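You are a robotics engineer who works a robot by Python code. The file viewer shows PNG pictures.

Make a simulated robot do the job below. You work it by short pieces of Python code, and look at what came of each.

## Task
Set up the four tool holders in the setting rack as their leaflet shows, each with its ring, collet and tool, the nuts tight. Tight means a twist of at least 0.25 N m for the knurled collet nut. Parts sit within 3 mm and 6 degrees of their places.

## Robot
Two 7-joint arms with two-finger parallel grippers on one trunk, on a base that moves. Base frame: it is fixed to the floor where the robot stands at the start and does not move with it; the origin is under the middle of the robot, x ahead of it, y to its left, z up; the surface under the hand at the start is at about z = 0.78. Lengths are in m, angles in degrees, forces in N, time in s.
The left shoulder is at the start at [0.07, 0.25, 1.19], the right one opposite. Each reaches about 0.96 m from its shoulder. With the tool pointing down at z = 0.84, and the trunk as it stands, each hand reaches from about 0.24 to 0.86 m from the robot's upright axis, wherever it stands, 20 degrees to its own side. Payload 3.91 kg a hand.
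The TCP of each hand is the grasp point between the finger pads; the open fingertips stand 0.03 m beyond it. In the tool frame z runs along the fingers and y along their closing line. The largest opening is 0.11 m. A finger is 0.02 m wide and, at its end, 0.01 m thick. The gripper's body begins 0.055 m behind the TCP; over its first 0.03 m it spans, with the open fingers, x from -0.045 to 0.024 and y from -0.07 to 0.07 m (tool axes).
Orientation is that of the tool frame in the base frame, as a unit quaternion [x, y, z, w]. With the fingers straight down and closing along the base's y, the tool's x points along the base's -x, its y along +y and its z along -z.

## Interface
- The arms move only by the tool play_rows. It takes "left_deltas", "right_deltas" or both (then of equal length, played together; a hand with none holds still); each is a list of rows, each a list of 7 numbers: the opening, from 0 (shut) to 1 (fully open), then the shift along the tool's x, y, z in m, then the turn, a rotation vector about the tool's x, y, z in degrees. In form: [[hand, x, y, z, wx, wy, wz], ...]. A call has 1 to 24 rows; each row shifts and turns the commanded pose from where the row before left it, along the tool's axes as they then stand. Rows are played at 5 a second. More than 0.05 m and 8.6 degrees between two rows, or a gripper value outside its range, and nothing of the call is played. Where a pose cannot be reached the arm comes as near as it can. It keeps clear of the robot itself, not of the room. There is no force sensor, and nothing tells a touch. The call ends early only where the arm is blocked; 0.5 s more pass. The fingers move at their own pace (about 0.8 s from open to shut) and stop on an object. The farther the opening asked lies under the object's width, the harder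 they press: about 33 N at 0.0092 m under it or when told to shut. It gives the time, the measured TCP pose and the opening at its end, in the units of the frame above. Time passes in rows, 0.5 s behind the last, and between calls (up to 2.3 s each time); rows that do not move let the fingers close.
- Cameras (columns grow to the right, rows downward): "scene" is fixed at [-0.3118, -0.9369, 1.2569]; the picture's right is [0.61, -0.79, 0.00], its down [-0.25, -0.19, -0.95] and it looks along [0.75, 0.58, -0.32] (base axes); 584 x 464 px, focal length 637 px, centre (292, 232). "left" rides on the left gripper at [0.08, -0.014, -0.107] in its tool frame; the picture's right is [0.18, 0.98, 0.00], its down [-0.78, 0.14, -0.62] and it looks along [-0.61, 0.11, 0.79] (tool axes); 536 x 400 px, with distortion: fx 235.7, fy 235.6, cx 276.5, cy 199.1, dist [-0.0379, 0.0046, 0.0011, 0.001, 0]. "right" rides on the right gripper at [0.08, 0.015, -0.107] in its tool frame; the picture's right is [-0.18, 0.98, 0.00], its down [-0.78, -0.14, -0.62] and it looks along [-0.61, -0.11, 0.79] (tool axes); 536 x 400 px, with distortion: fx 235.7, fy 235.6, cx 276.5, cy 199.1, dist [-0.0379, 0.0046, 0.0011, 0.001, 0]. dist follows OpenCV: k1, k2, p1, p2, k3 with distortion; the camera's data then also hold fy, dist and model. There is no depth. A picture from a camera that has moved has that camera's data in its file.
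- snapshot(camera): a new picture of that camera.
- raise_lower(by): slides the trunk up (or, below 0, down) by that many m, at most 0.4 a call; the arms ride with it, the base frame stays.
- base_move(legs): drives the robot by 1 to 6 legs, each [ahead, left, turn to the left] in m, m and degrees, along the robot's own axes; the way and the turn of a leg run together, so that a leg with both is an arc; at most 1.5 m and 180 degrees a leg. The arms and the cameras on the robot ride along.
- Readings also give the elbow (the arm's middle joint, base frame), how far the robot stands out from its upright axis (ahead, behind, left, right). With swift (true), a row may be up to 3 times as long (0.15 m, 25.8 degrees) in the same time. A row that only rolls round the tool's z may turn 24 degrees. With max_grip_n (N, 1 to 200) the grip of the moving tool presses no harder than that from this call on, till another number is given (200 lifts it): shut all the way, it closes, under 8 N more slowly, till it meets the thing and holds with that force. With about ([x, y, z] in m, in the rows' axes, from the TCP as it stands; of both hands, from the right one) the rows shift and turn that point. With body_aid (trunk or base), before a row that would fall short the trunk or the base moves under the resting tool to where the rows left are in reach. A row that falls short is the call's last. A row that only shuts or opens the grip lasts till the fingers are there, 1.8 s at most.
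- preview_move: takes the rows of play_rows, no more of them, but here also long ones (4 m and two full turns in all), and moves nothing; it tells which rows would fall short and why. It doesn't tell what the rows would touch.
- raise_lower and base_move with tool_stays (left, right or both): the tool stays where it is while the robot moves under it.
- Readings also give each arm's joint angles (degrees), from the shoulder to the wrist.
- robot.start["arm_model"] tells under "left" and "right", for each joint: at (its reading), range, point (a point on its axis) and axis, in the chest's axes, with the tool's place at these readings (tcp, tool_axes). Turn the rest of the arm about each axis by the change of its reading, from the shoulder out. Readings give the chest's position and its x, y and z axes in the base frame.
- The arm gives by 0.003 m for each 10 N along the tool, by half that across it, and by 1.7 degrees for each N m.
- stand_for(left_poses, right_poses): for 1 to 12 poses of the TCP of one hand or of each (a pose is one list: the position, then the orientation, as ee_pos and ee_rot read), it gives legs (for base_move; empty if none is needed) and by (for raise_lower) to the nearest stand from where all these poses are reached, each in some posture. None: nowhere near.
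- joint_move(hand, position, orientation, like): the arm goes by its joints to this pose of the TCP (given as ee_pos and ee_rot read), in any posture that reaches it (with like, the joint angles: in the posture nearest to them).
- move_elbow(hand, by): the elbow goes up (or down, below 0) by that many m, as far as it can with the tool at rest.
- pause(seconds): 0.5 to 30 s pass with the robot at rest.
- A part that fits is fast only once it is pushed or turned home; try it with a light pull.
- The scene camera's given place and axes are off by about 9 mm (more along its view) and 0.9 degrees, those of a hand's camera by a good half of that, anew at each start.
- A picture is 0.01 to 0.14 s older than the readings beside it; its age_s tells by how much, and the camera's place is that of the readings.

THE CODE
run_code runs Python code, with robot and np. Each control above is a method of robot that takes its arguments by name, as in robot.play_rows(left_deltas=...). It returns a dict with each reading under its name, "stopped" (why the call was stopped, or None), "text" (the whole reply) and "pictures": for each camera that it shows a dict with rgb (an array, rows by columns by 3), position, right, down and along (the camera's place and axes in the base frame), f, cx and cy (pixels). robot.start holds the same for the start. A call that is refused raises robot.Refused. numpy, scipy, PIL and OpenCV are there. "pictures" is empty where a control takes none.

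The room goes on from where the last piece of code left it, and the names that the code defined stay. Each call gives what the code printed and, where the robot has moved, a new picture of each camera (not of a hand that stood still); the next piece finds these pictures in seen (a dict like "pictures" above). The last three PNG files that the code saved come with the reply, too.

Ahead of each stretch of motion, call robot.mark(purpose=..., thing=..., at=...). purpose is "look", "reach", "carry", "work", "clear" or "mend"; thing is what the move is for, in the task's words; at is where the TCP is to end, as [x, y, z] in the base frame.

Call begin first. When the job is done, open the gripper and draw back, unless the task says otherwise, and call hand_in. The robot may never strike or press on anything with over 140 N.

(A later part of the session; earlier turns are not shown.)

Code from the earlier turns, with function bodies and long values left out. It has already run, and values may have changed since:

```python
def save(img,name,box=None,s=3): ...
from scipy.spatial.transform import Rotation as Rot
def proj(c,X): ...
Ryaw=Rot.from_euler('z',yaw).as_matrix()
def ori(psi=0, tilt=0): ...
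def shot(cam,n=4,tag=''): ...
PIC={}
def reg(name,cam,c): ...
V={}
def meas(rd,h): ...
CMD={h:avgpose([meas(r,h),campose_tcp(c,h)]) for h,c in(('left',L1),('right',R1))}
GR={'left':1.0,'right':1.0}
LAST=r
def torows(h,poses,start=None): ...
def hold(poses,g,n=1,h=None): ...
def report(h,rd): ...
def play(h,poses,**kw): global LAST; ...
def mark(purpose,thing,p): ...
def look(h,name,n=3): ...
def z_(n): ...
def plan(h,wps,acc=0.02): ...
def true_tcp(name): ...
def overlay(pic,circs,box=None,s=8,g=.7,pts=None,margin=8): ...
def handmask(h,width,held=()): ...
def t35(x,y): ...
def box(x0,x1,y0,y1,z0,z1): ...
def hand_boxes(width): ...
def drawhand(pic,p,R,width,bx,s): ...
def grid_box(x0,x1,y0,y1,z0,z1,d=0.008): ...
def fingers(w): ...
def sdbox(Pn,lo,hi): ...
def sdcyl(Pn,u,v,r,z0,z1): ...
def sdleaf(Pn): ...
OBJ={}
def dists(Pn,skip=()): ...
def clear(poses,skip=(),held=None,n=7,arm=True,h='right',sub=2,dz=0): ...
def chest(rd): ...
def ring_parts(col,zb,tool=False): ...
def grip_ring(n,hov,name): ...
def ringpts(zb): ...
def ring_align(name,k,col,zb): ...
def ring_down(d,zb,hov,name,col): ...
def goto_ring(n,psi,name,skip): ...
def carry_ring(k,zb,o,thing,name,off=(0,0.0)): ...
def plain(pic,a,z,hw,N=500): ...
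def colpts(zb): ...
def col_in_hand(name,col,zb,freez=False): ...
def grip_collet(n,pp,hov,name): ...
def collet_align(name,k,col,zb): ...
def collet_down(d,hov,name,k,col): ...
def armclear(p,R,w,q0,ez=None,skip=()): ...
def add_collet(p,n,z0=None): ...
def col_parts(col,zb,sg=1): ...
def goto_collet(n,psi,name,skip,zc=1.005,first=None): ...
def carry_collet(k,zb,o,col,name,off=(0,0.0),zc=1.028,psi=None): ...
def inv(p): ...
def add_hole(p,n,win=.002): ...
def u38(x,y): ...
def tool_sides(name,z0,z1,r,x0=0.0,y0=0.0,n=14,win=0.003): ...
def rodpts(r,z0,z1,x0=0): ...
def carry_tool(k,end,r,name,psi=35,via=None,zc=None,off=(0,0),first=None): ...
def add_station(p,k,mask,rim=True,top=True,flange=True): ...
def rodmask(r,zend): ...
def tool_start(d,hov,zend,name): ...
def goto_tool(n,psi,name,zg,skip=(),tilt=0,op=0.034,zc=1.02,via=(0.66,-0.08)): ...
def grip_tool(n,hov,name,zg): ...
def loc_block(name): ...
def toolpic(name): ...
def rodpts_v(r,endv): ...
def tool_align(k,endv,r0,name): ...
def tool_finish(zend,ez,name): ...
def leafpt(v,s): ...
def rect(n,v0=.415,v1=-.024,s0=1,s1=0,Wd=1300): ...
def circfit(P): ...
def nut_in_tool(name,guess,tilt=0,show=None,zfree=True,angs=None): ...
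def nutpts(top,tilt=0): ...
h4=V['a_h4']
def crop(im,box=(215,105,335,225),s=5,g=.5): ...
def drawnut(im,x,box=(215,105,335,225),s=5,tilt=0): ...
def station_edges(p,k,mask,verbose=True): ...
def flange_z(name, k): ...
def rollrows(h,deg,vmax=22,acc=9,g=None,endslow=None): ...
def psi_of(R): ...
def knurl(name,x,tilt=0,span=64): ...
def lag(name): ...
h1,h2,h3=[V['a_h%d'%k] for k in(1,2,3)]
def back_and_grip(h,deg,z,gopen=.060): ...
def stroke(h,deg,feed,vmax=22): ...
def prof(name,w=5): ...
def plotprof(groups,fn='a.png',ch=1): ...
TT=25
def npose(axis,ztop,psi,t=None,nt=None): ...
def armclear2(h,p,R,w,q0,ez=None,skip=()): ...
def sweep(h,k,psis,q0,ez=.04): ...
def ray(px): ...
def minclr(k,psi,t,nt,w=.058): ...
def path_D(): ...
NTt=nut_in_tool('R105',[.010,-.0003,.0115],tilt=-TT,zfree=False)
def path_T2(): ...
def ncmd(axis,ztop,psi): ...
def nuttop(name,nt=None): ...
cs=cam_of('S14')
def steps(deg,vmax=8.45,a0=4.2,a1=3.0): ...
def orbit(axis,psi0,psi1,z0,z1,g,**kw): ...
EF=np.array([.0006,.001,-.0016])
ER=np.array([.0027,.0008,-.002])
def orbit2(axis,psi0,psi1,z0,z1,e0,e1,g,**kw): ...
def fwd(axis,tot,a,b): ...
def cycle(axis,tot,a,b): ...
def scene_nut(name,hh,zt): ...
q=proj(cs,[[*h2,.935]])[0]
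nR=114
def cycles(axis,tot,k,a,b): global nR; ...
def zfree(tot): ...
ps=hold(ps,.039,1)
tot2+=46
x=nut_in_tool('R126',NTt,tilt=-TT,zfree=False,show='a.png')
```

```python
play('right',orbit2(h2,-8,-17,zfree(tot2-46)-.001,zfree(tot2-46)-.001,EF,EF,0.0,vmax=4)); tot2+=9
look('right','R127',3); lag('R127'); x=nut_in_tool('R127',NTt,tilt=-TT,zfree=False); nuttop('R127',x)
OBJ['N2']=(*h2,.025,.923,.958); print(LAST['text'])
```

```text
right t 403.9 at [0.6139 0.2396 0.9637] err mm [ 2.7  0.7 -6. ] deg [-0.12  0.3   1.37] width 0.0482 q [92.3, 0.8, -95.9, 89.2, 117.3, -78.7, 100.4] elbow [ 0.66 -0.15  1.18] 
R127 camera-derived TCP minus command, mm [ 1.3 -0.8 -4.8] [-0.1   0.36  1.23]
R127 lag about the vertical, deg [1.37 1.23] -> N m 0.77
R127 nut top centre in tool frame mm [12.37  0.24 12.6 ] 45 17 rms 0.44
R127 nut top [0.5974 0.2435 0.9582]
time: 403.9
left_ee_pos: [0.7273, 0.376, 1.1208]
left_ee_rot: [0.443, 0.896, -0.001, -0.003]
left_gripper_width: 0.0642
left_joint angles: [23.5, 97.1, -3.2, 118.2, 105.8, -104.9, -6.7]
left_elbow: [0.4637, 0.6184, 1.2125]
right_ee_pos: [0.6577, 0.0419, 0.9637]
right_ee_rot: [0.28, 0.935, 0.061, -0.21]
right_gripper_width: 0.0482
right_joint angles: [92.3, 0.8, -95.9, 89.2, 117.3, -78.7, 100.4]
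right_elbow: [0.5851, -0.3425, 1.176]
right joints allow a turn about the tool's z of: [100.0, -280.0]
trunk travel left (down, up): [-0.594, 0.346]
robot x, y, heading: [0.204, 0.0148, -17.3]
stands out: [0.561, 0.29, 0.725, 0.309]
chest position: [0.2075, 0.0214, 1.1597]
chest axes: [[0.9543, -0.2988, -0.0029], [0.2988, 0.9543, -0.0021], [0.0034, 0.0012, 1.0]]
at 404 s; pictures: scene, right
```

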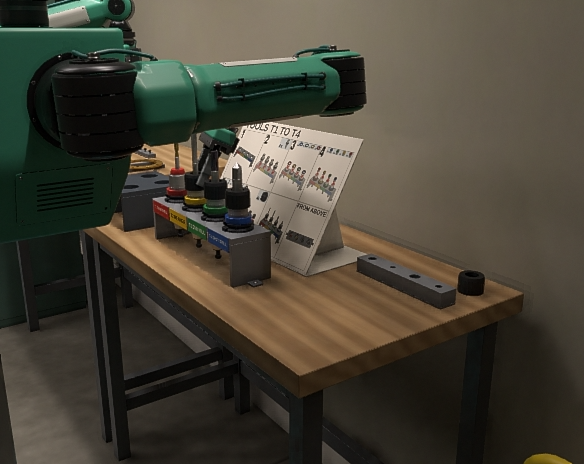

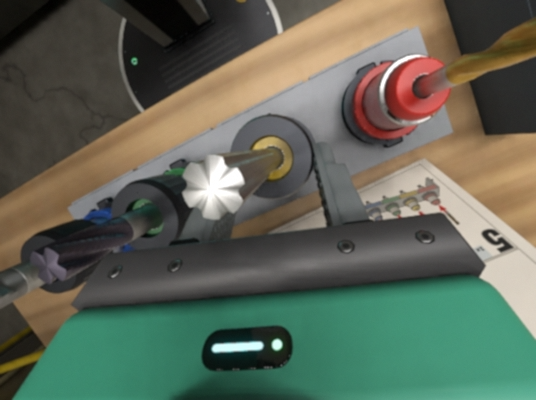

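```python
cp,cR=chest(LAST); c_=V['a_nutC']; NTt=np.array([.010,-.0002,.011])
for psi in(90,120,150,180):
    p,R=npose(c_,z_('nut'),psi); b_,q_,e,J=armclear2('right',p,R,.066,np.array([80,45,-95,70,90,-80,70-psi]),-.06,skip=('nutC',))
    print(psi,q_.round(0),'e%.1f'%e,'elb',J[3].round(2),'wr',J[5].round(3),[(n,round(d*1000)) for n,d in b_ if n!='fing-table'][:4])
p0,R0=CMD['right']; PS=135
pH,RH=npose(c_,z_('nut')+.036,PS)
def path_C(): return plan('right',[dict(p=p0+[0.02,-.006,.055],v=.025,b=.02),dict(p=p0+[.04,-.02,.15],R=ori(-8,-TT),v=.04,b=.04),dict(p=[.70,-.12,1.10],R=ori(60,-TT),g=.068,b=.11),dict(p=pH+[-.01,0,.08],R=ori(PS-8,-TT),b=.05),dict(p=pH+[0,0,.02],R=RH,v=.04,b=.01),dict(p=pH,v=.025)],rot=8.5,acc=.025)
sv=(CMD['right'],GR['right']); GR['right']=0.064/.11
ps=path_C(); print(len(ps)); mc=clear(ps,n=10,skip=('N2','H2','C2'))
CMD['right'],GR['right']=sv
print(robot.preview_move(right_deltas=torows('right',ps[:24]))['text'])
```

```text
90 [  81.   29. -101.   62.   70.  -87.  -53.] e0.0 elb [ 0.61 -0.35  1.1 ] wr [ 0.918 -0.167  0.991] [('fing-block', 23), ('body-wall', 38), ('wrist-wall', 40), ('fing-wall', 46)]
120 [  80.   37. -100.   75.   61.  -79.  -74.] e0.0 elb [ 0.59 -0.39  1.1 ] wr [ 0.871 -0.18   0.991] [('fing-block', 18), ('body-block', 45), ('fing-wall', 54), ('body-wall', 54)]
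150 [  79.   44.  -98.   83.   58.  -67. -100.] e0.0 elb [ 0.56 -0.43  1.1 ] wr [ 0.836 -0.215  0.991] [('fing-block', 26), ('body-block', 43), ('cam-wall', 66), ('fing-wall', 67)]
180 [  78.   49.  -97.   84.   65.  -54. -135.] e0.0 elb [ 0.53 -0.46  1.1 ] wr [ 0.824 -0.262  0.991] [('body-block', 43), ('fing-block', 45), ('cam-wall', 58), ('body-table', 73)]
24
body-T2 13 (row 0); fing-nutC 15 (row 23); fing-N3 18 (row 0); fing-T2 24 (row 0); body-T3 25 (row 0); fing-H3 26 (row 0); fing-C3 28 (row 0); fing-T3 28 (row 2); fing-H1 34 (row 0); fing-C1 34 (row 0)
end joints [  89.   40. -109.   82.   66.  -71.  -85.] elbow [ 0.58 -0.41  1.15]
every row is in reach
at 404 s; pictures: scene
```

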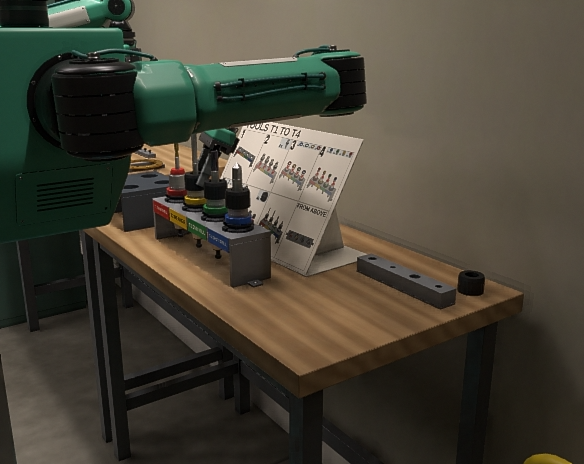

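```python
pH=pH+[-.001,0,.004]
mark('clear','collet nut on T2',p0+[.04,-.02,.15])
play('right',hold([],.064,1,'right'))
mark('reach','collet nut',npose(c_,z_('nut'),PS)[0])
ps=path_C(); print(len(ps))
play('right',ps); look('right','R128',4)
p,R=true_tcp('R128'); g0=R.T@(np.r_[c_,z_('nut')]-p); print(g0)
x=nut_in_tool('R128',g0,tilt=-TT,zfree=False); x=nut_in_tool('R128',x,tilt=-TT,zfree=False,show='a.png')
c=shot('scene',8); reg('S18','scene',c); q=proj(cs,[[*(h2+h3)/2,.96]])[0]
save(overlay('S18',[(*hh,.958-.0323,.0248) for hh in(h2,h3,h4)],box=(q[0],q[1],60),s=960,g=.6),'b.png',s=1)
```

```text
right t 404.7 at [0.6138 0.2387 0.9639] err mm [ 2.5 -0.2 -5.8] deg [ 0.25  0.18 -0.2 ] width 0.0643 q [92.3, 1.3, -96.0, 89.9, 116.9, -77.6, 101.8] elbow [ 0.66 -0.16  1.18] 
24
right t 409.9 at [ 0.9086 -0.2544  0.8527] err mm [ 1.5 -2.6 -6.1] deg [-0.19  0.24 -0.25] width 0.0674 q [96.7, 38.4, -121.3, 82.8, 71.6, -65.1, -81.6] elbow [ 0.58 -0.4   1.18] 
R128 camera-derived TCP minus command, mm [-0.5 -1.4 -5.2] [-0.23  0.21 -0.26]
[-0.0055 -0.0022  0.0417]
R128 nut top centre in tool frame mm [-6.83 -2.76 41.04] 55 11 rms 0.3
R128 nut top centre in tool frame mm [-6.83 -2.76 41.04] 55 11 rms 0.3
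at 410 s; pictures: scene, right, a.png, b.png
```

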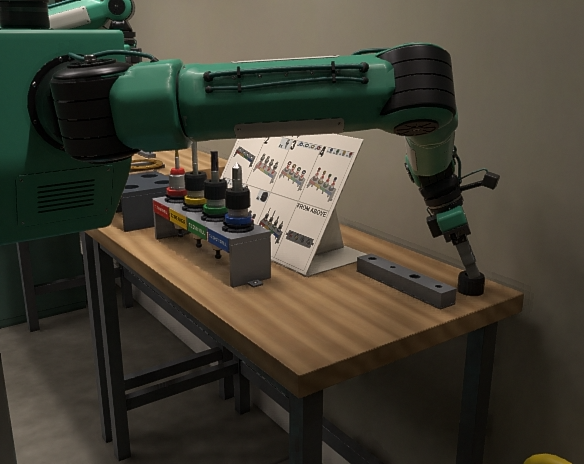

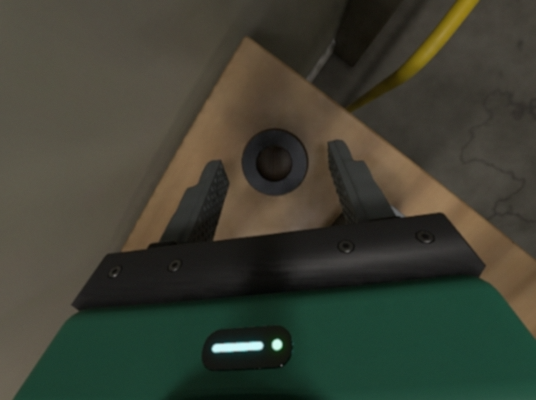

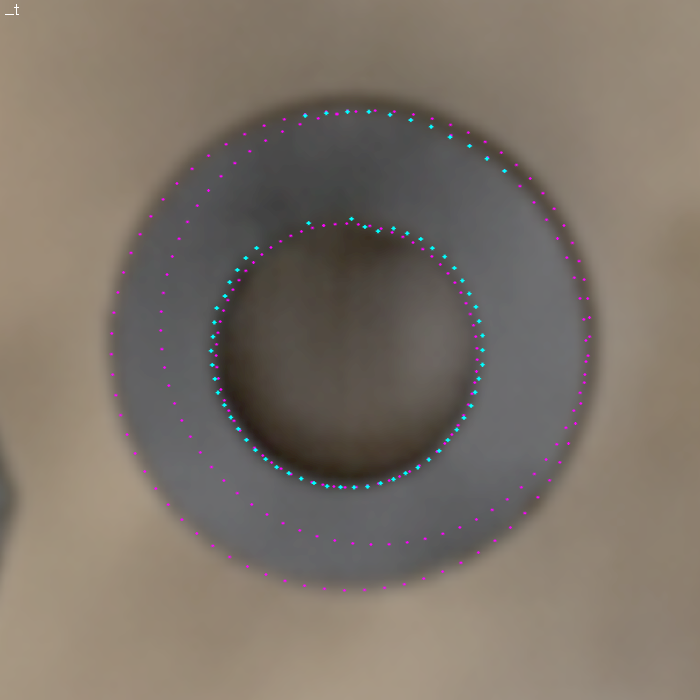

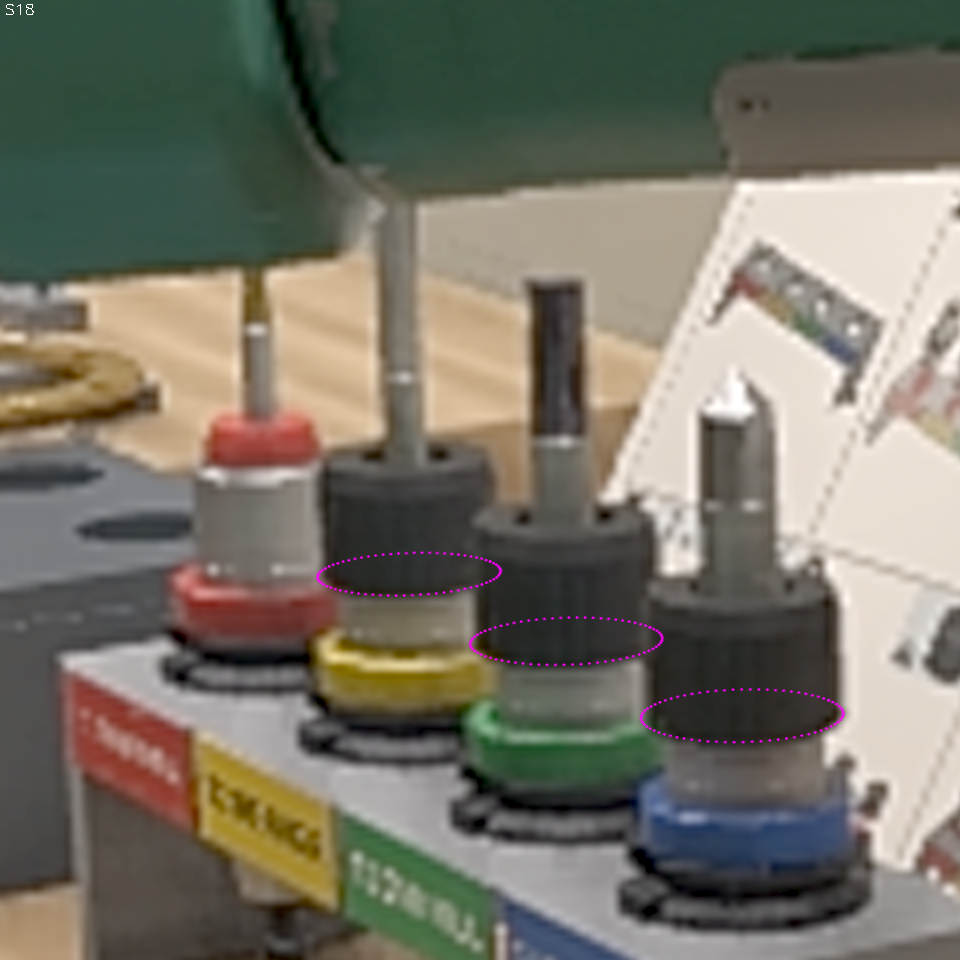

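```python
CMD['right']=(CMD['right'][0]+[.0003,-.0008,-.0035],CMD['right'][1])
p,R=CMD['right']; d=R@(x-NTt)+[0,0,.0003]; print(d)
ps=plan('right',[dict(p=p+[d[0],d[1],-.009],g=.063,v=.015,b=.004),dict(p=p+d,v=.012)])
play('right',ps); look('right','R129',4)
x=nut_in_tool('R129',NTt,tilt=-TT,zfree=False); x=nut_in_tool('R129',NTt,tilt=-TT,show='a.png')
```

```text
[-0.      0.0036 -0.034 ]
right t 411.2 at [ 0.907  -0.2493  0.818 ] err mm [-0.4 -0.3 -3.3] deg [ 0.04  0.04 -0.44] width 0.0636 q [93.1, 37.0, -121.3, 80.9, 69.6, -62.9, -79.8] elbow [ 0.59 -0.39  1.17] 
R129 camera-derived TCP minus command, mm [ 1.6 -0.4 -3.4] [-0.02  0.06 -0.31]
R129 nut top centre in tool frame mm [11.11  0.97 11.52] 60 8 rms 0.25
R129 nut top centre in tool frame mm [13.13  1.33  8.3 ] 60 7 rms 0.2
at 411 s; pictures: scene, right, a.png
```

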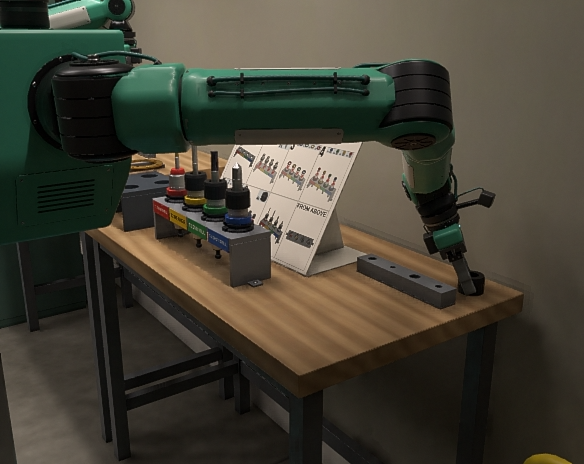

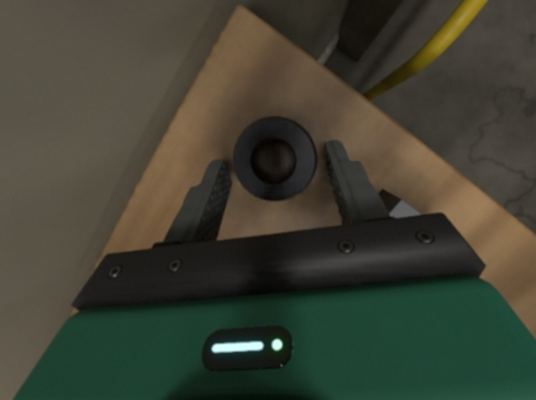

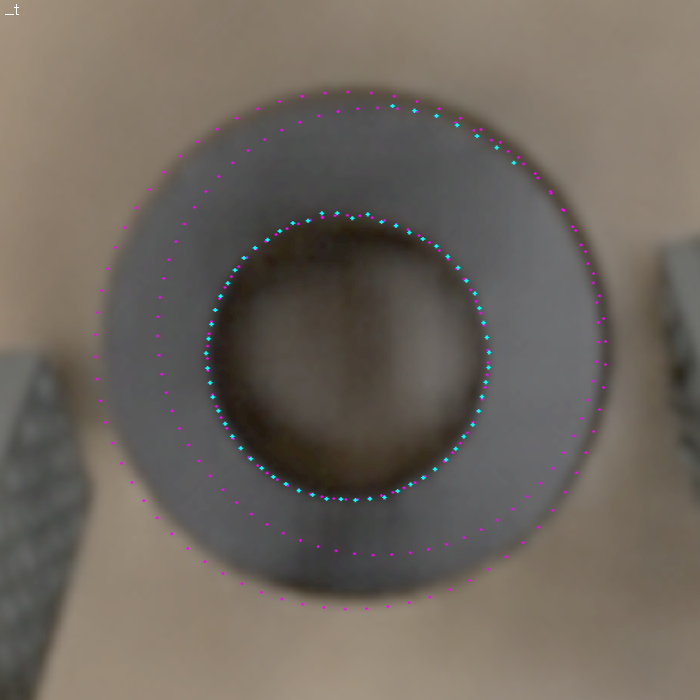

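```python
play('right',hold([],.039,2,'right')); OBJ.pop('nutC')
look('right','R130',3); NTt=nut_in_tool('R130',[.011,0,.0115],tilt=-TT,zfree=False)
p0,R0=CMD['right']
ps=plan('right',[dict(p=p0+[0,0,.03],v=.025,b=.015),dict(p=p0+[-.05,.02,.16],R=ori(150,-TT),b=.07),dict(p=[.64,-.08,1.125],R=ori(195,-TT))],rot=8.5,acc=.02)
print(len(ps)); mc=clear(ps,n=8,held=(.049,nutpts(NTt,-TT)))
print(robot.preview_move(right_deltas=torows('right',ps))['text'])
save(shot('left',2)['rgb'],'a.png',s=1.6)
save(np.hstack([PIC[n][1]['rgb'] for n in('L0','L1','R79')]),'b.png',s=1)
```

```text
right t 411.9 at [ 0.907  -0.2491  0.8181] err mm [-0.4 -0.2 -3.2] deg [-0.08  0.1  -0.31] width 0.0493 q [93.2, 37.0, -121.3, 80.8, 69.6, -63.0, -79.9] elbow [ 0.59 -0.4   1.17] 
R130 camera-derived TCP minus command, mm [ 0.1  0.3 -2.5] [-0.14  0.12 -0.39]
R130 nut top centre in tool frame mm [10.76 -0.13 11.39] 52 10 rms 0.28
13
held-table 12 (row 0); fing-table 18 (row 0); fing-block 29 (row 0); held-block 45 (row 1); body-block 53 (row 0); fing-wall 66 (row 0); body-wall 67 (row 0); held-wall 70 (row 0)
end joints [ 127.   50. -104.  134.   94.  -75. -111.] elbow [ 0.48 -0.46  1.32]
every row is in reach
at 412 s; pictures: scene, right, a.png, b.png
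```

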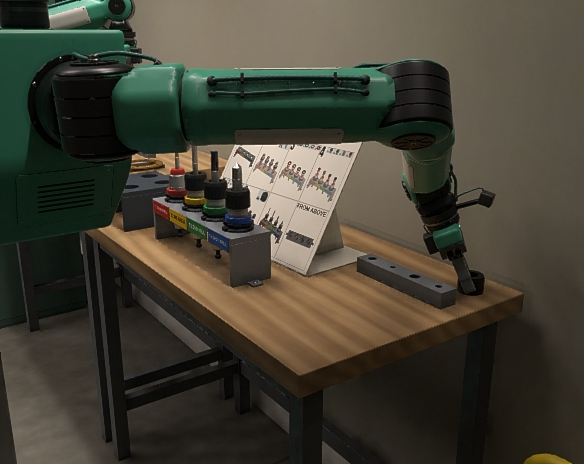

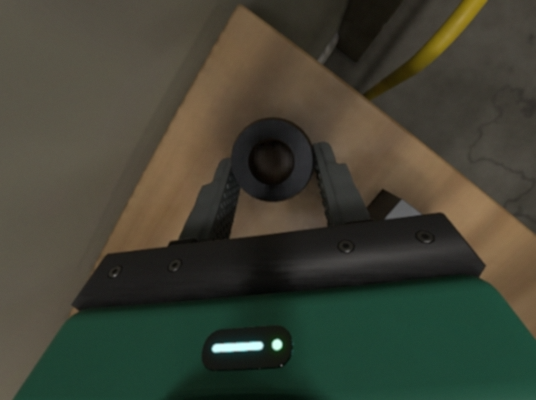

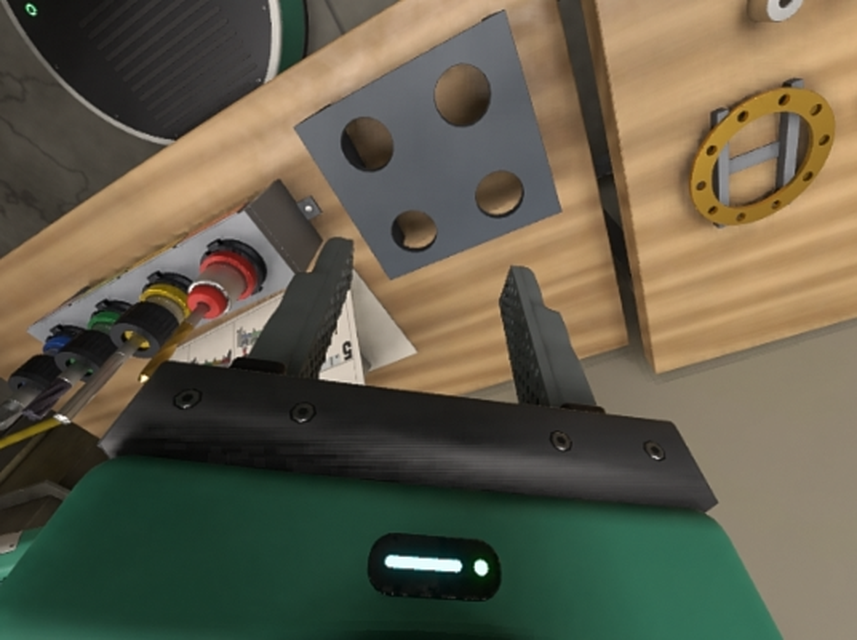

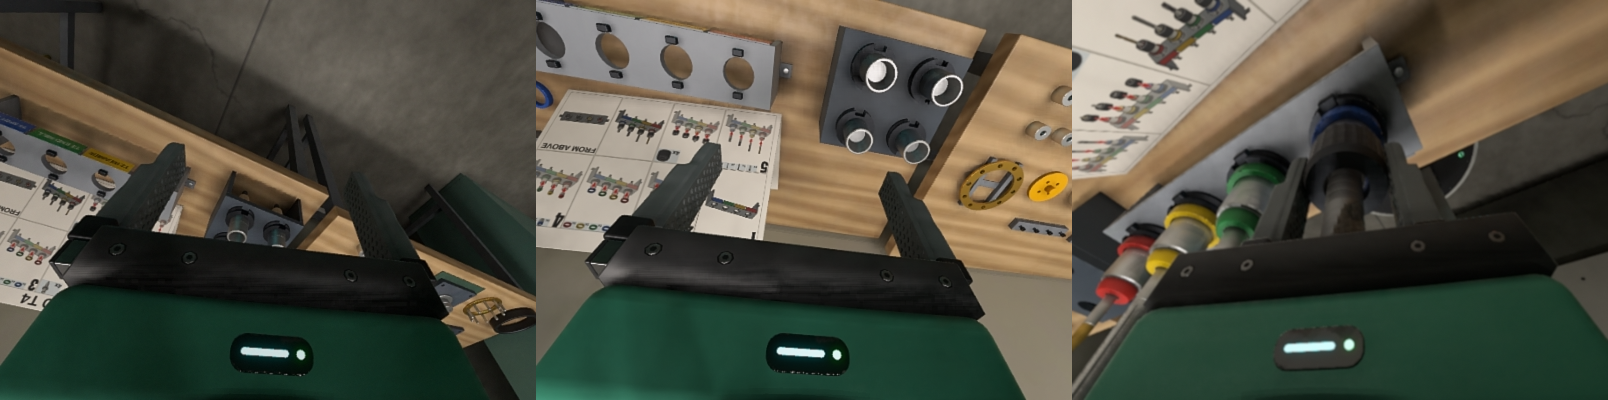

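```python
ps=plan('right',[dict(p=p0+[0,0,.03],v=.025,b=.015),dict(p=p0+[-.06,.02,.17],R=ori(150,-TT),b=.07),dict(p=[.67,-.04,1.125],R=ori(195,-TT))],rot=8.5,acc=.02)
print(len(ps)); mc=clear(ps,n=6,held=(.049,nutpts(NTt,-TT))); assert mc>.01
mark('carry','collet nut for T1',npose(h1,.963,215)[0])
rd0=play('right',ps); m0={h:meas(rd0,h) for h in('left','right')}
rd=robot.base_move(legs=[[0,.13,0]]); LAST=rd; print(rd['text'])
def basepose(rd):
    x_,y_,a_=rd['robot x, y, heading']; return Ryaw.T@np.array([x_,y_,0]),Ryaw.T@Rot.from_euler('z',a_,degrees=True).as_matrix()
(b0,B0),(b1,B1)=basepose(rd0),basepose(rd)
for h in('left','right'):
    p,R=CMD[h]; CMD[h]=(b1+B1@B0.T@(p-b0),B1@B0.T@R); report(h,rd)
```

```text
13
held-table 12 (row 0); fing-table 18 (row 0); fing-block 29 (row 0); held-block 45 (row 1); body-block 53 (row 0); fing-wall 66 (row 0)
end joints [ 124.   42. -103.  128.   93.  -74. -109.] elbow [ 0.52 -0.42  1.33]
right t 415.0 at [ 0.6713 -0.0404  1.122 ] err mm [ 1.3 -0.4 -3. ] deg [-0.03 -0.08 -0.28] width 0.0496 q [126.3, 42.1, -105.4, 128.1, 92.9, -72.7, -108.7] elbow [ 0.51 -0.42  1.34] 
time: 416.8
left_ee_pos: [0.7653, 0.498, 1.1202]
left_ee_rot: [0.444, 0.896, -0.002, 0.0]
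left_gripper_width: 0.0642
left_joint angles: [24.5, 97.0, -3.9, 118.0, 105.9, -104.9, -6.9]
left_elbow: [0.4997, 0.7403, 1.2106]
right_ee_pos: [0.6666, -0.1194, 1.1231]
right_ee_rot: [0.976, -0.026, 0.217, 0.006]
right_gripper_width: 0.0496
right_joint angles: [126.3, 42.1, -105.3, 127.9, 93.1, -72.8, -108.8]
right_elbow: [0.4015, -0.4357, 1.3389]
trunk travel left (down, up): [-0.594, 0.346]
robot x, y, heading: [0.2361, 0.141, -17.4]
stands out: [0.529, 0.29, 0.723, 0.58]
chest position: [0.2452, 0.1417, 1.1581]
chest axes: [[0.9544, -0.2986, -0.0027], [0.2986, 0.9544, -0.0007], [0.0028, -0.0002, 1.0]]
left t 416.8 at [0.578  0.7068 1.1202] err mm [ 4.8 -2.5  0.2] deg [-0.23  0.03  0.05] width 0.0642 q [24.5, 97.0, -3.9, 118.0, 105.9, -104.9, -6.9] elbow [0.25 0.86 1.21] 
right t 416.8 at [0.6714 0.0886 1.1231] err mm [ 9.2 -0.6 -1.9] deg [-0.01 -0.07 -0.29] width 0.0496 q [126.3, 42.1, -105.3, 127.9, 93.1, -72.8, -108.8] elbow [ 0.51 -0.29  1.34]
at 417 s; pictures: scene, right, left
```

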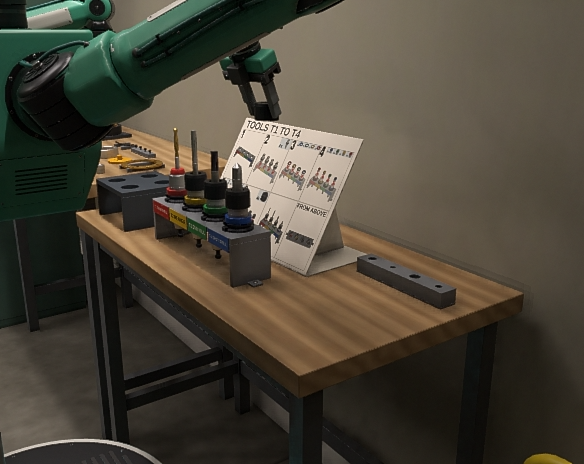

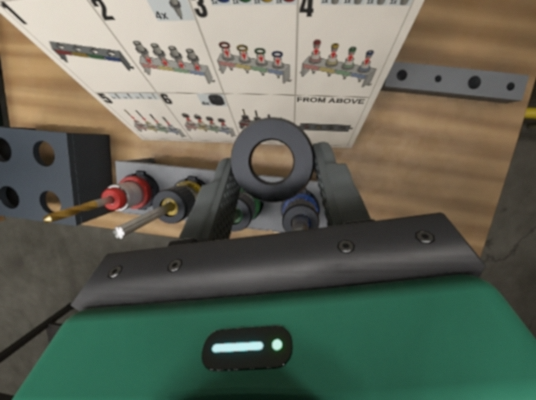

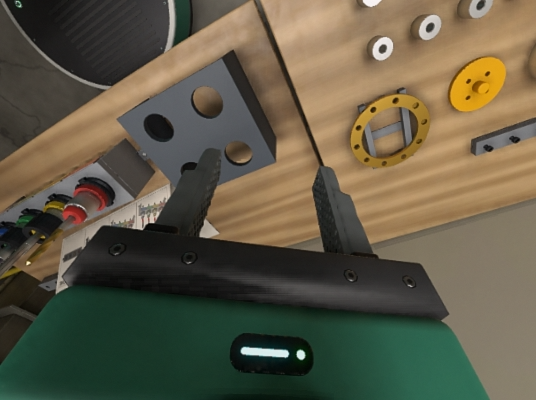

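```python
pr,Rr=meas(rd,'right'); CMD['right']=(pr-np.array([.0008,-.0002,-.0022]),ori(195,-TT))
pl,Rl=meas(rd,'left'); CMD['left']=(pl,ori(-35))
look('right','R131',5)
x=nut_in_tool('R131',NTt,tilt=-TT,zfree=False,show='a.png')
circ=[(*h1,z_('hold'),.0188),(*h1,z_('flB'),.0309),(*h1,.9543,.0142),(*h2,.958,.023),(*h2,1.051,.006),(*h4,z_('flB'),.0309),(*h1,1.046,.001)]
save(overlay('R131',circ,s=1400,margin=10,g=.6)[400:1000],'b.png',s=1)
```

```text
R131 camera-derived TCP minus command, mm [ 1.2  1.6 -1.4] [ 0.07 -0.02 -0.35]
R131 nut top centre in tool frame mm [10.87 -0.59 11.44] 60 13 rms 0.42
at 417 s; pictures: a.png, b.png
```

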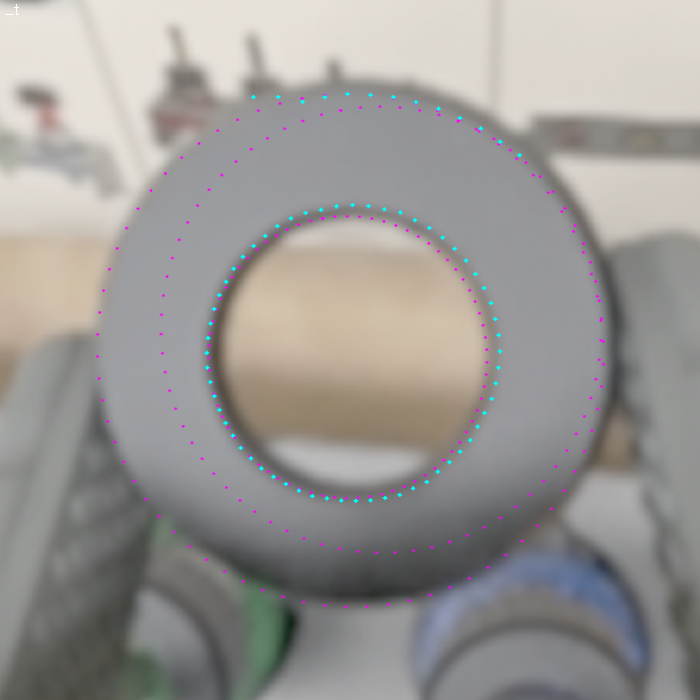

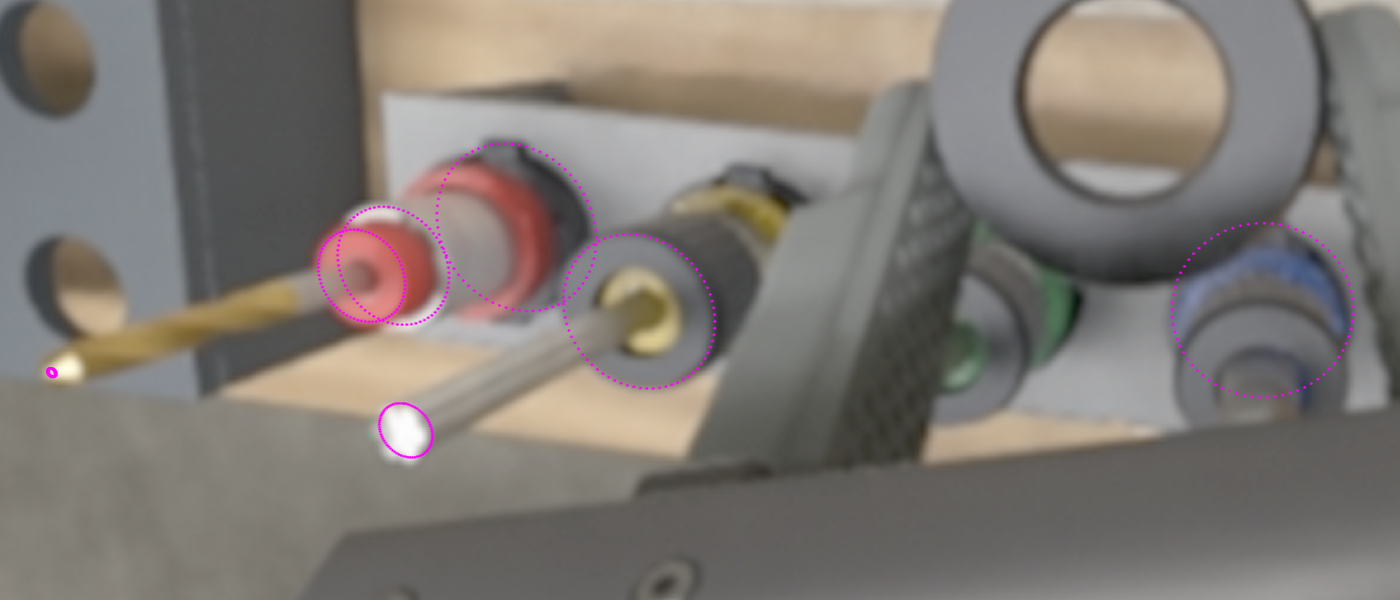

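```python
NTt=np.array([.011,-.0001,.0116]); cp,cR=chest(LAST); e_=np.array([.0008,.0008,-.0018])
pT,RT=ncmd(h1,1.066,205)
ps=plan('right',[dict(p=pT+[0,0,.058],R=RT,b=.025),dict(p=pT+[0,0,.028],v=.02),dict(p=pT,v=.015)],rot=8.5,acc=.02)
print(len(ps)); mc=clear(ps,n=8,held=(.049,nutpts(NTt,-TT))); assert mc>.012
pv=robot.preview_move(right_deltas=torows('right',ps))['text']; print(pv); assert 'every row' in pv
play('right',ps); look('right','R132',4)
x=nut_in_tool('R132',NTt,tilt=-TT,zfree=False,show='a.png'); nuttop('R132'); print(h1)
save(overlay('R132',[(*h1,z_('hold'),.0188),(*h1,1.046,.001),(*h1,1.043,.005),(*h2,z_('flB'),.0309),(*h2,.958,.023),(*h2,1.051,.006),(*h3,.958,.023)],s=1000,margin=25,g=.6),'b.png',s=1)
```

```text
11
held-T1 18 (row 9); fing-T1 18 (row 10); fing-T2 38 (row 10); held-T2 39 (row 4); body-T2 70 (row 10); held-T3 74 (row 2); held-C1 84 (row 10); fing-T3 86 (row 2)
end joints [ 123.    3. -101.  118.   90.  -67.  -88.] elbow [ 0.59 -0.04  1.37]
every row is in reach
right t 419.6 at [0.5877 0.3265 1.0724] err mm [ 3.6 -0.4 -1.3] deg [ 0.13  0.19 -0.24] width 0.0496 q [122.1, 3.6, -101.3, 119.4, 88.1, -67.0, -86.2] elbow [ 0.6  -0.05  1.38] 
R132 camera-derived TCP minus command, mm [ 1.5  2.4 -0.7] [ 0.17  0.15 -0.23]
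R132 nut top centre in tool frame mm [10.74 -0.41 11.48] 59 21 rms 0.35
R132 nut top [0.6001 0.3342 1.0668]
[0.5983 0.334 ]
at 420 s; pictures: scene, right, a.png, b.png
```

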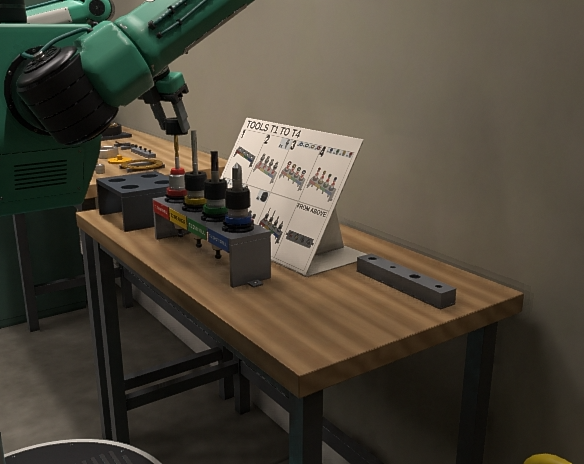

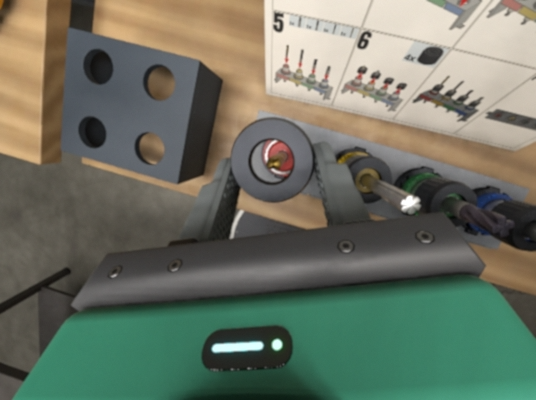

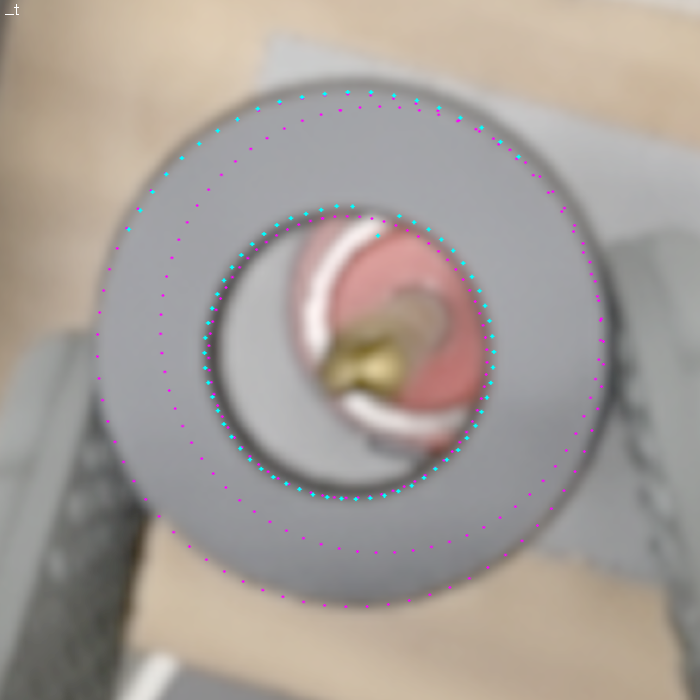

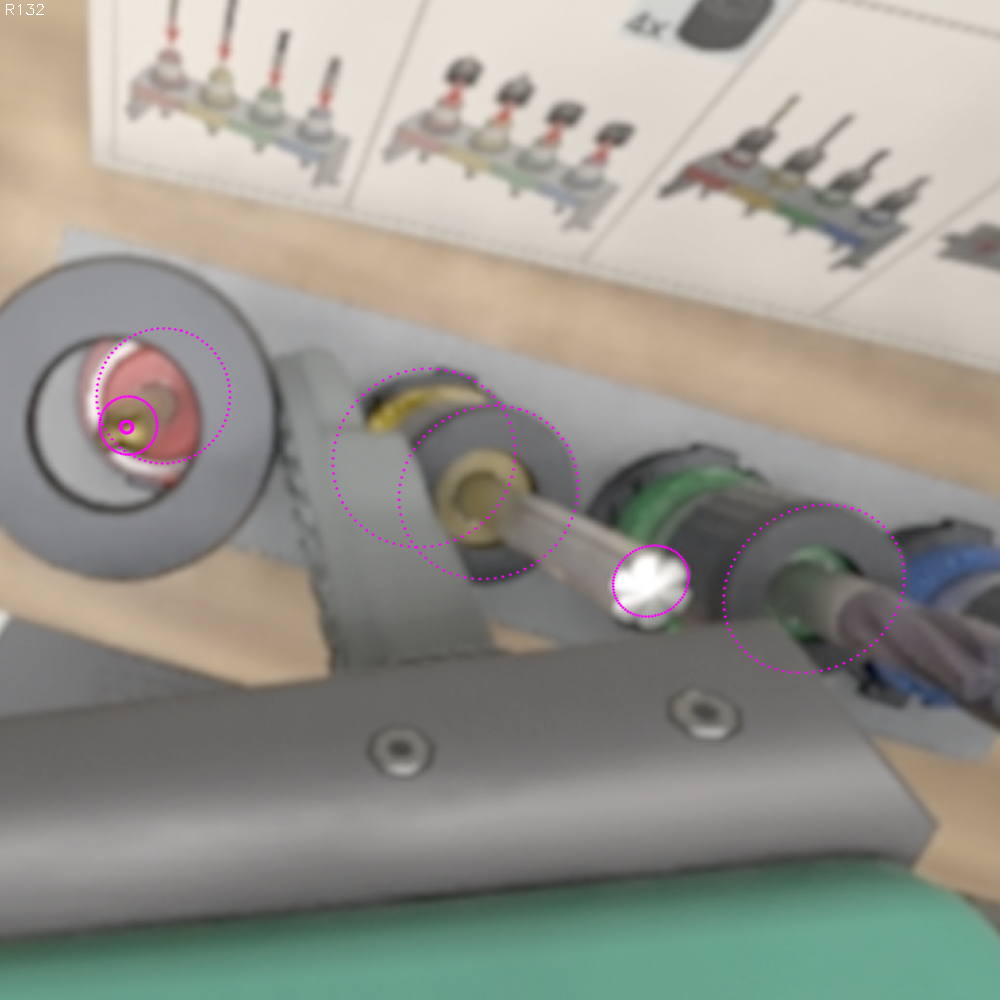

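```python
e_=np.array([.0029,.001,-.0015]); NTt=np.array([.0108,-.0002,.0115])
w=[dict(p=ncmd(h1,z,psi)[0],R=ncmd(h1,z,psi)[1],v=.016) for z,psi in((1.045,208),(1.02,212),(.995,215),(.981,215))]; w[-1]['v']=.008
ps=plan('right',w); print(len(ps)); clear(ps,n=8,skip=('C1','H1'))
play('right',ps); look('right','R133',4)
x=nut_in_tool('R133',NTt,tilt=-TT,zfree=False,show='a.png'); nuttop('R133'); print(h1)
save(overlay('R133',[(*h1,.9543,.0142),(*h1,.9543,.005),(*h1,1.046,.001),(*h1,z_('flB'),.0309),(*h2,z_('flB'),.0309),(*h2,.958,.023)],s=1000,margin=25,g=.6),'b.png',s=1)
orb=[(*ncmd(h1,.963,psi),.35) for psi in range(215,-36,-10)]
print(robot.preview_move(right_deltas=torows('right',orb[:1]+orb[2::2]))['text']); clear(orb,skip=('C1','H1'))
```

```text
7
body-T2 10 (row 5); fing-T1 13 (row 5); body-T1 15 (row 6); fing-N2 31 (row 6); fing-T2 32 (row 5); fing-C2 41 (row 6); fing-H2 42 (row 6); wrist-T1 50 (row 6)
end joints [ 114.    2. -109.  122.   75.  -60.  -89.] elbow [ 0.62 -0.04  1.33]
right t 421.5 at [0.5855 0.3249 0.9849] err mm [ 2.   0.4 -3.5] deg [ 0.09  0.04 -0.22] width 0.0496 q [113.4, 1.9, -110.1, 122.0, 72.7, -60.2, -87.2] elbow [ 0.63 -0.03  1.33] 
R133 camera-derived TCP minus command, mm [ 1.1  2.  -2.6] [ 0.17 -0.02 -0.3 ]
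R133 nut top centre in tool frame mm [11.06  0.28 11.62] 52 21 rms 0.36
R133 nut top [0.597  0.3342 0.9795]
[0.5983 0.334 ]
every row is in reach
body-T2 7 (row 25); body-T1 9 (row 19); fing-T1 10 (row 11); fing-N2 22 (row 0); fing-T2 29 (row 25); fing-C2 31 (row 0); fing-H2 34 (row 0)
end joints [ 113.    3. -120.  100.  140.  -50.  104.] elbow [ 0.63 -0.04  1.33]
at 422 s; pictures: scene, right, a.png, b.png
```

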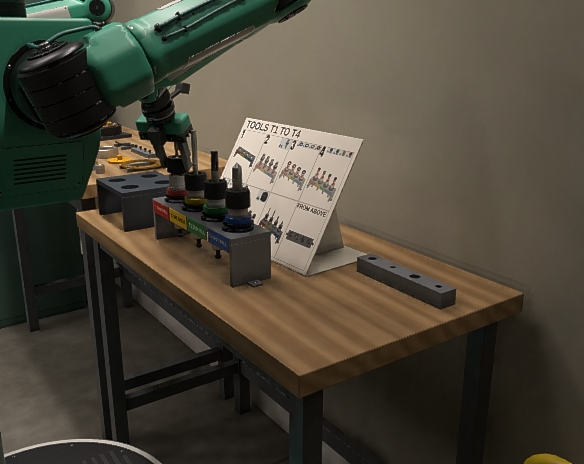

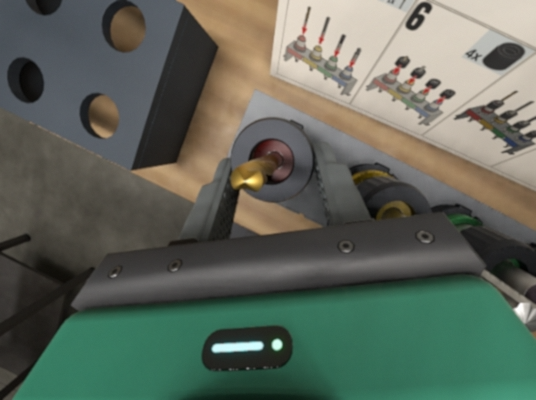

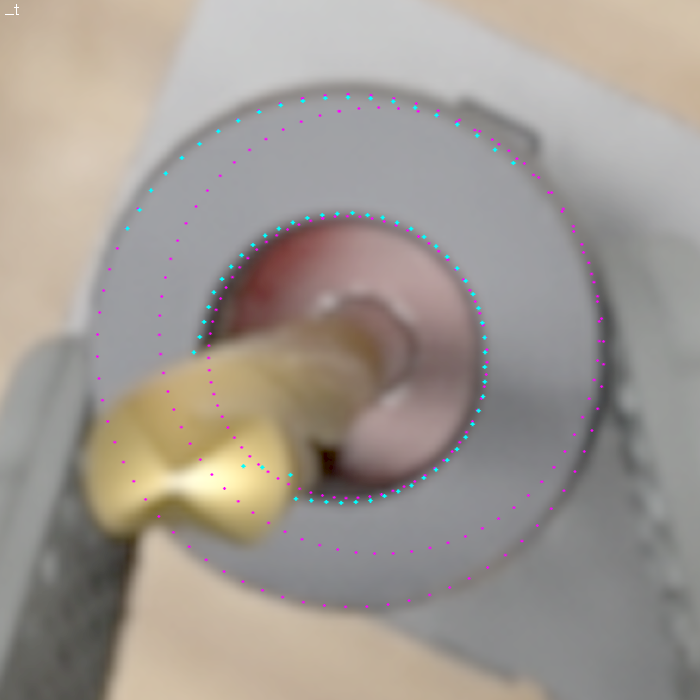

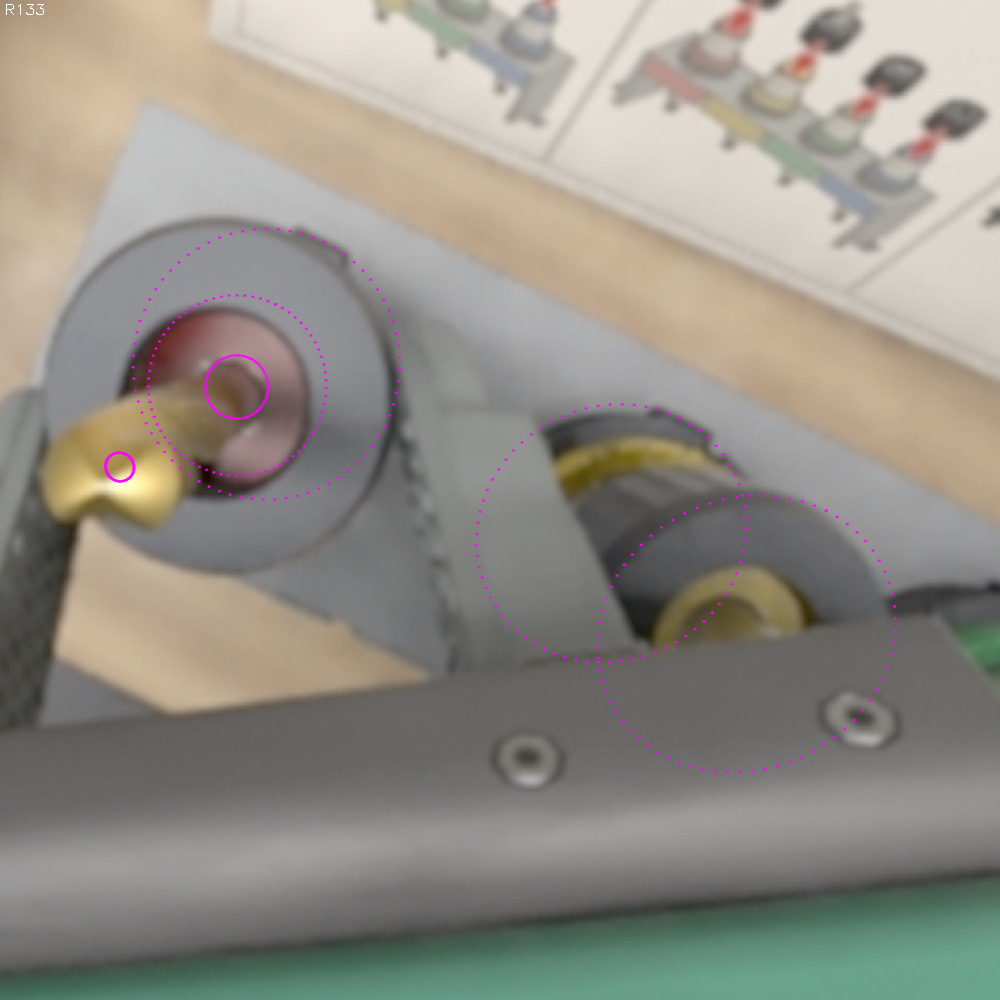

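```python
p,R=ncmd(h1,.9625,215)
play('right',plan('right',[dict(p=p,R=R,v=.005)])); look('right','R134',4)
x=nut_in_tool('R134',NTt,tilt=-TT,zfree=False,show='a.png'); nuttop('R134')
q=proj(cs,[[*h1,.935]])[0]
save(np.hstack([overlay('S18',[(*h1,.963-.0323,.0248)],box=(q[0],q[1],26),s=520,g=.6),scene_nut('S19',h1,.963)]),'b.png',s=1)
```

```text
right t 422.7 at [0.5838 0.3262 0.9684] err mm [ 0.3  1.7 -1.5] deg [-0.11 -0.31 -0.3 ] width 0.0496 q [111.8, 0.9, -111.7, 122.0, 69.7, -60.1, -85.4] elbow [ 0.63 -0.03  1.31] 
R134 camera-derived TCP minus command, mm [-0.4  2.7 -1.7] [-0.06 -0.33 -0.23]
R134 nut top centre in tool frame mm [11.09  0.34 11.63] 52 21 rms 0.35
R134 nut top [0.5955 0.3352 0.9625]
at 423 s; pictures: scene, right, a.png, b.png
```

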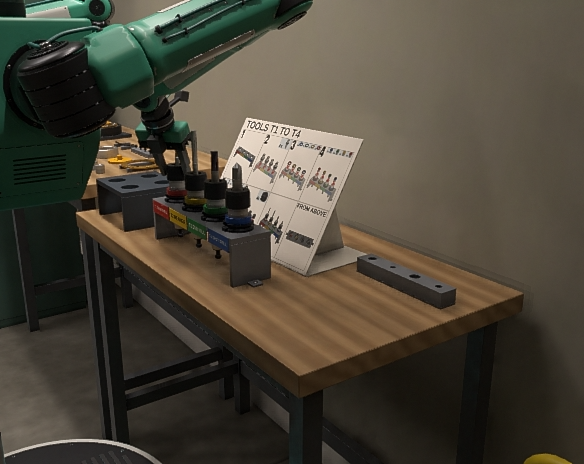

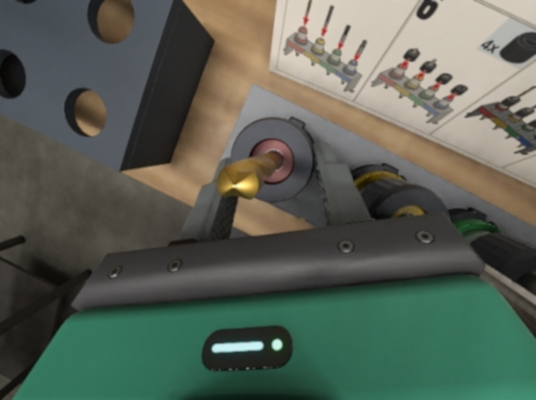

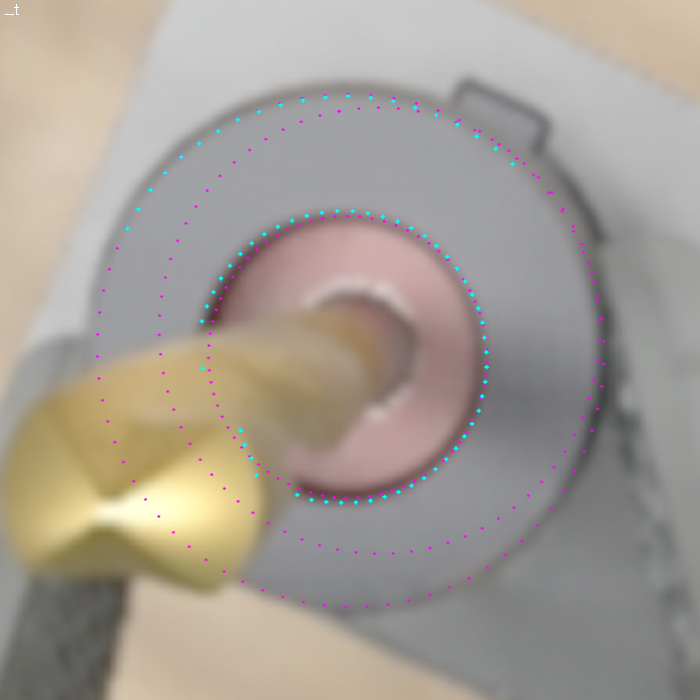

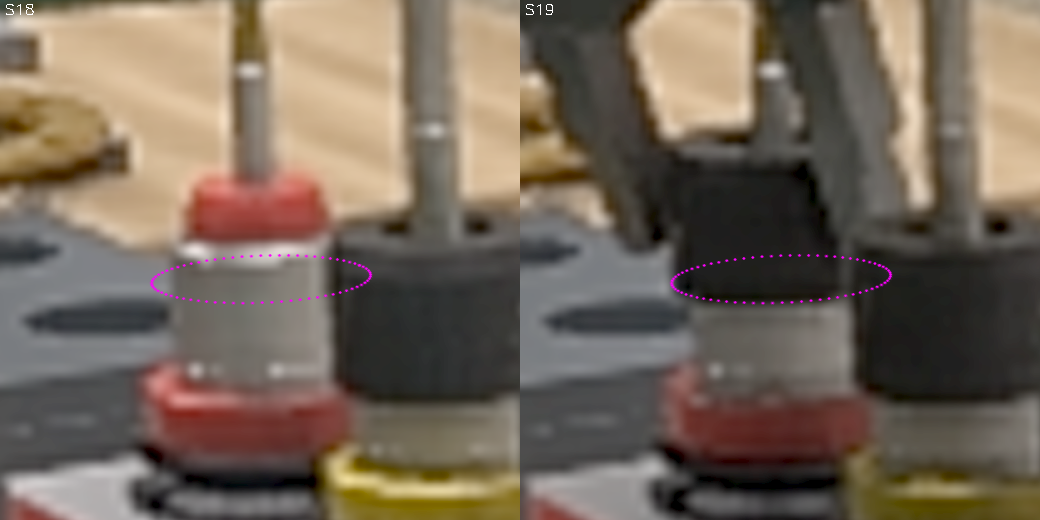

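```python
mark('work','collet nut on T1',ncmd(h1,.958,90)[0])
E0=e_.copy(); E1=np.array([.0015,.001,-.002])
ps=orbit2(h1,215,90,.9625,.962,E0,E1,.039); print(len(ps))
play('right',ps); look('right','R135',3); lag('R135'); x=nut_in_tool('R135',NTt,tilt=-TT,zfree=False,show='a.png'); nuttop('R135',x)
ps=orbit2(h1,90,-34,.962,.9615,E1,E1,.039); clear(ps,skip=('C1','H1')); print(robot.preview_move(right_deltas=torows('right',ps))['text'])
```

```text
17
right t 426.3 at [0.5983 0.349  0.9681] err mm [ 1.7  1.3 -1.8] deg [-0.16  0.18 -0.2 ] width 0.0491 q [107.0, -15.0, -109.5, 89.1, 111.7, -92.1, 7.5] elbow [0.63 0.08 1.28] 
R135 camera-derived TCP minus command, mm [ 2.1  1.2 -2. ] [-0.21  0.14 -0.25]
R135 lag about the vertical, deg [-0.2  -0.25] -> N m -0.13
R135 nut top centre in tool frame mm [11.3   0.49 11.73] 35 5 rms 0.34
R135 nut top [0.598  0.3337 0.9622]
body-T2 9 (row 16); body-T1 10 (row 5); fing-T1 12 (row 0); fing-N2 21 (row 16); fing-T2 31 (row 16); fing-C2 31 (row 16); fing-F1 33 (row 5)
end joints [ 112.    3. -119.  100.  138.  -51.  104.] elbow [ 0.63 -0.04  1.32]
every row is in reach
at 426 s; pictures: scene, right, a.png
```

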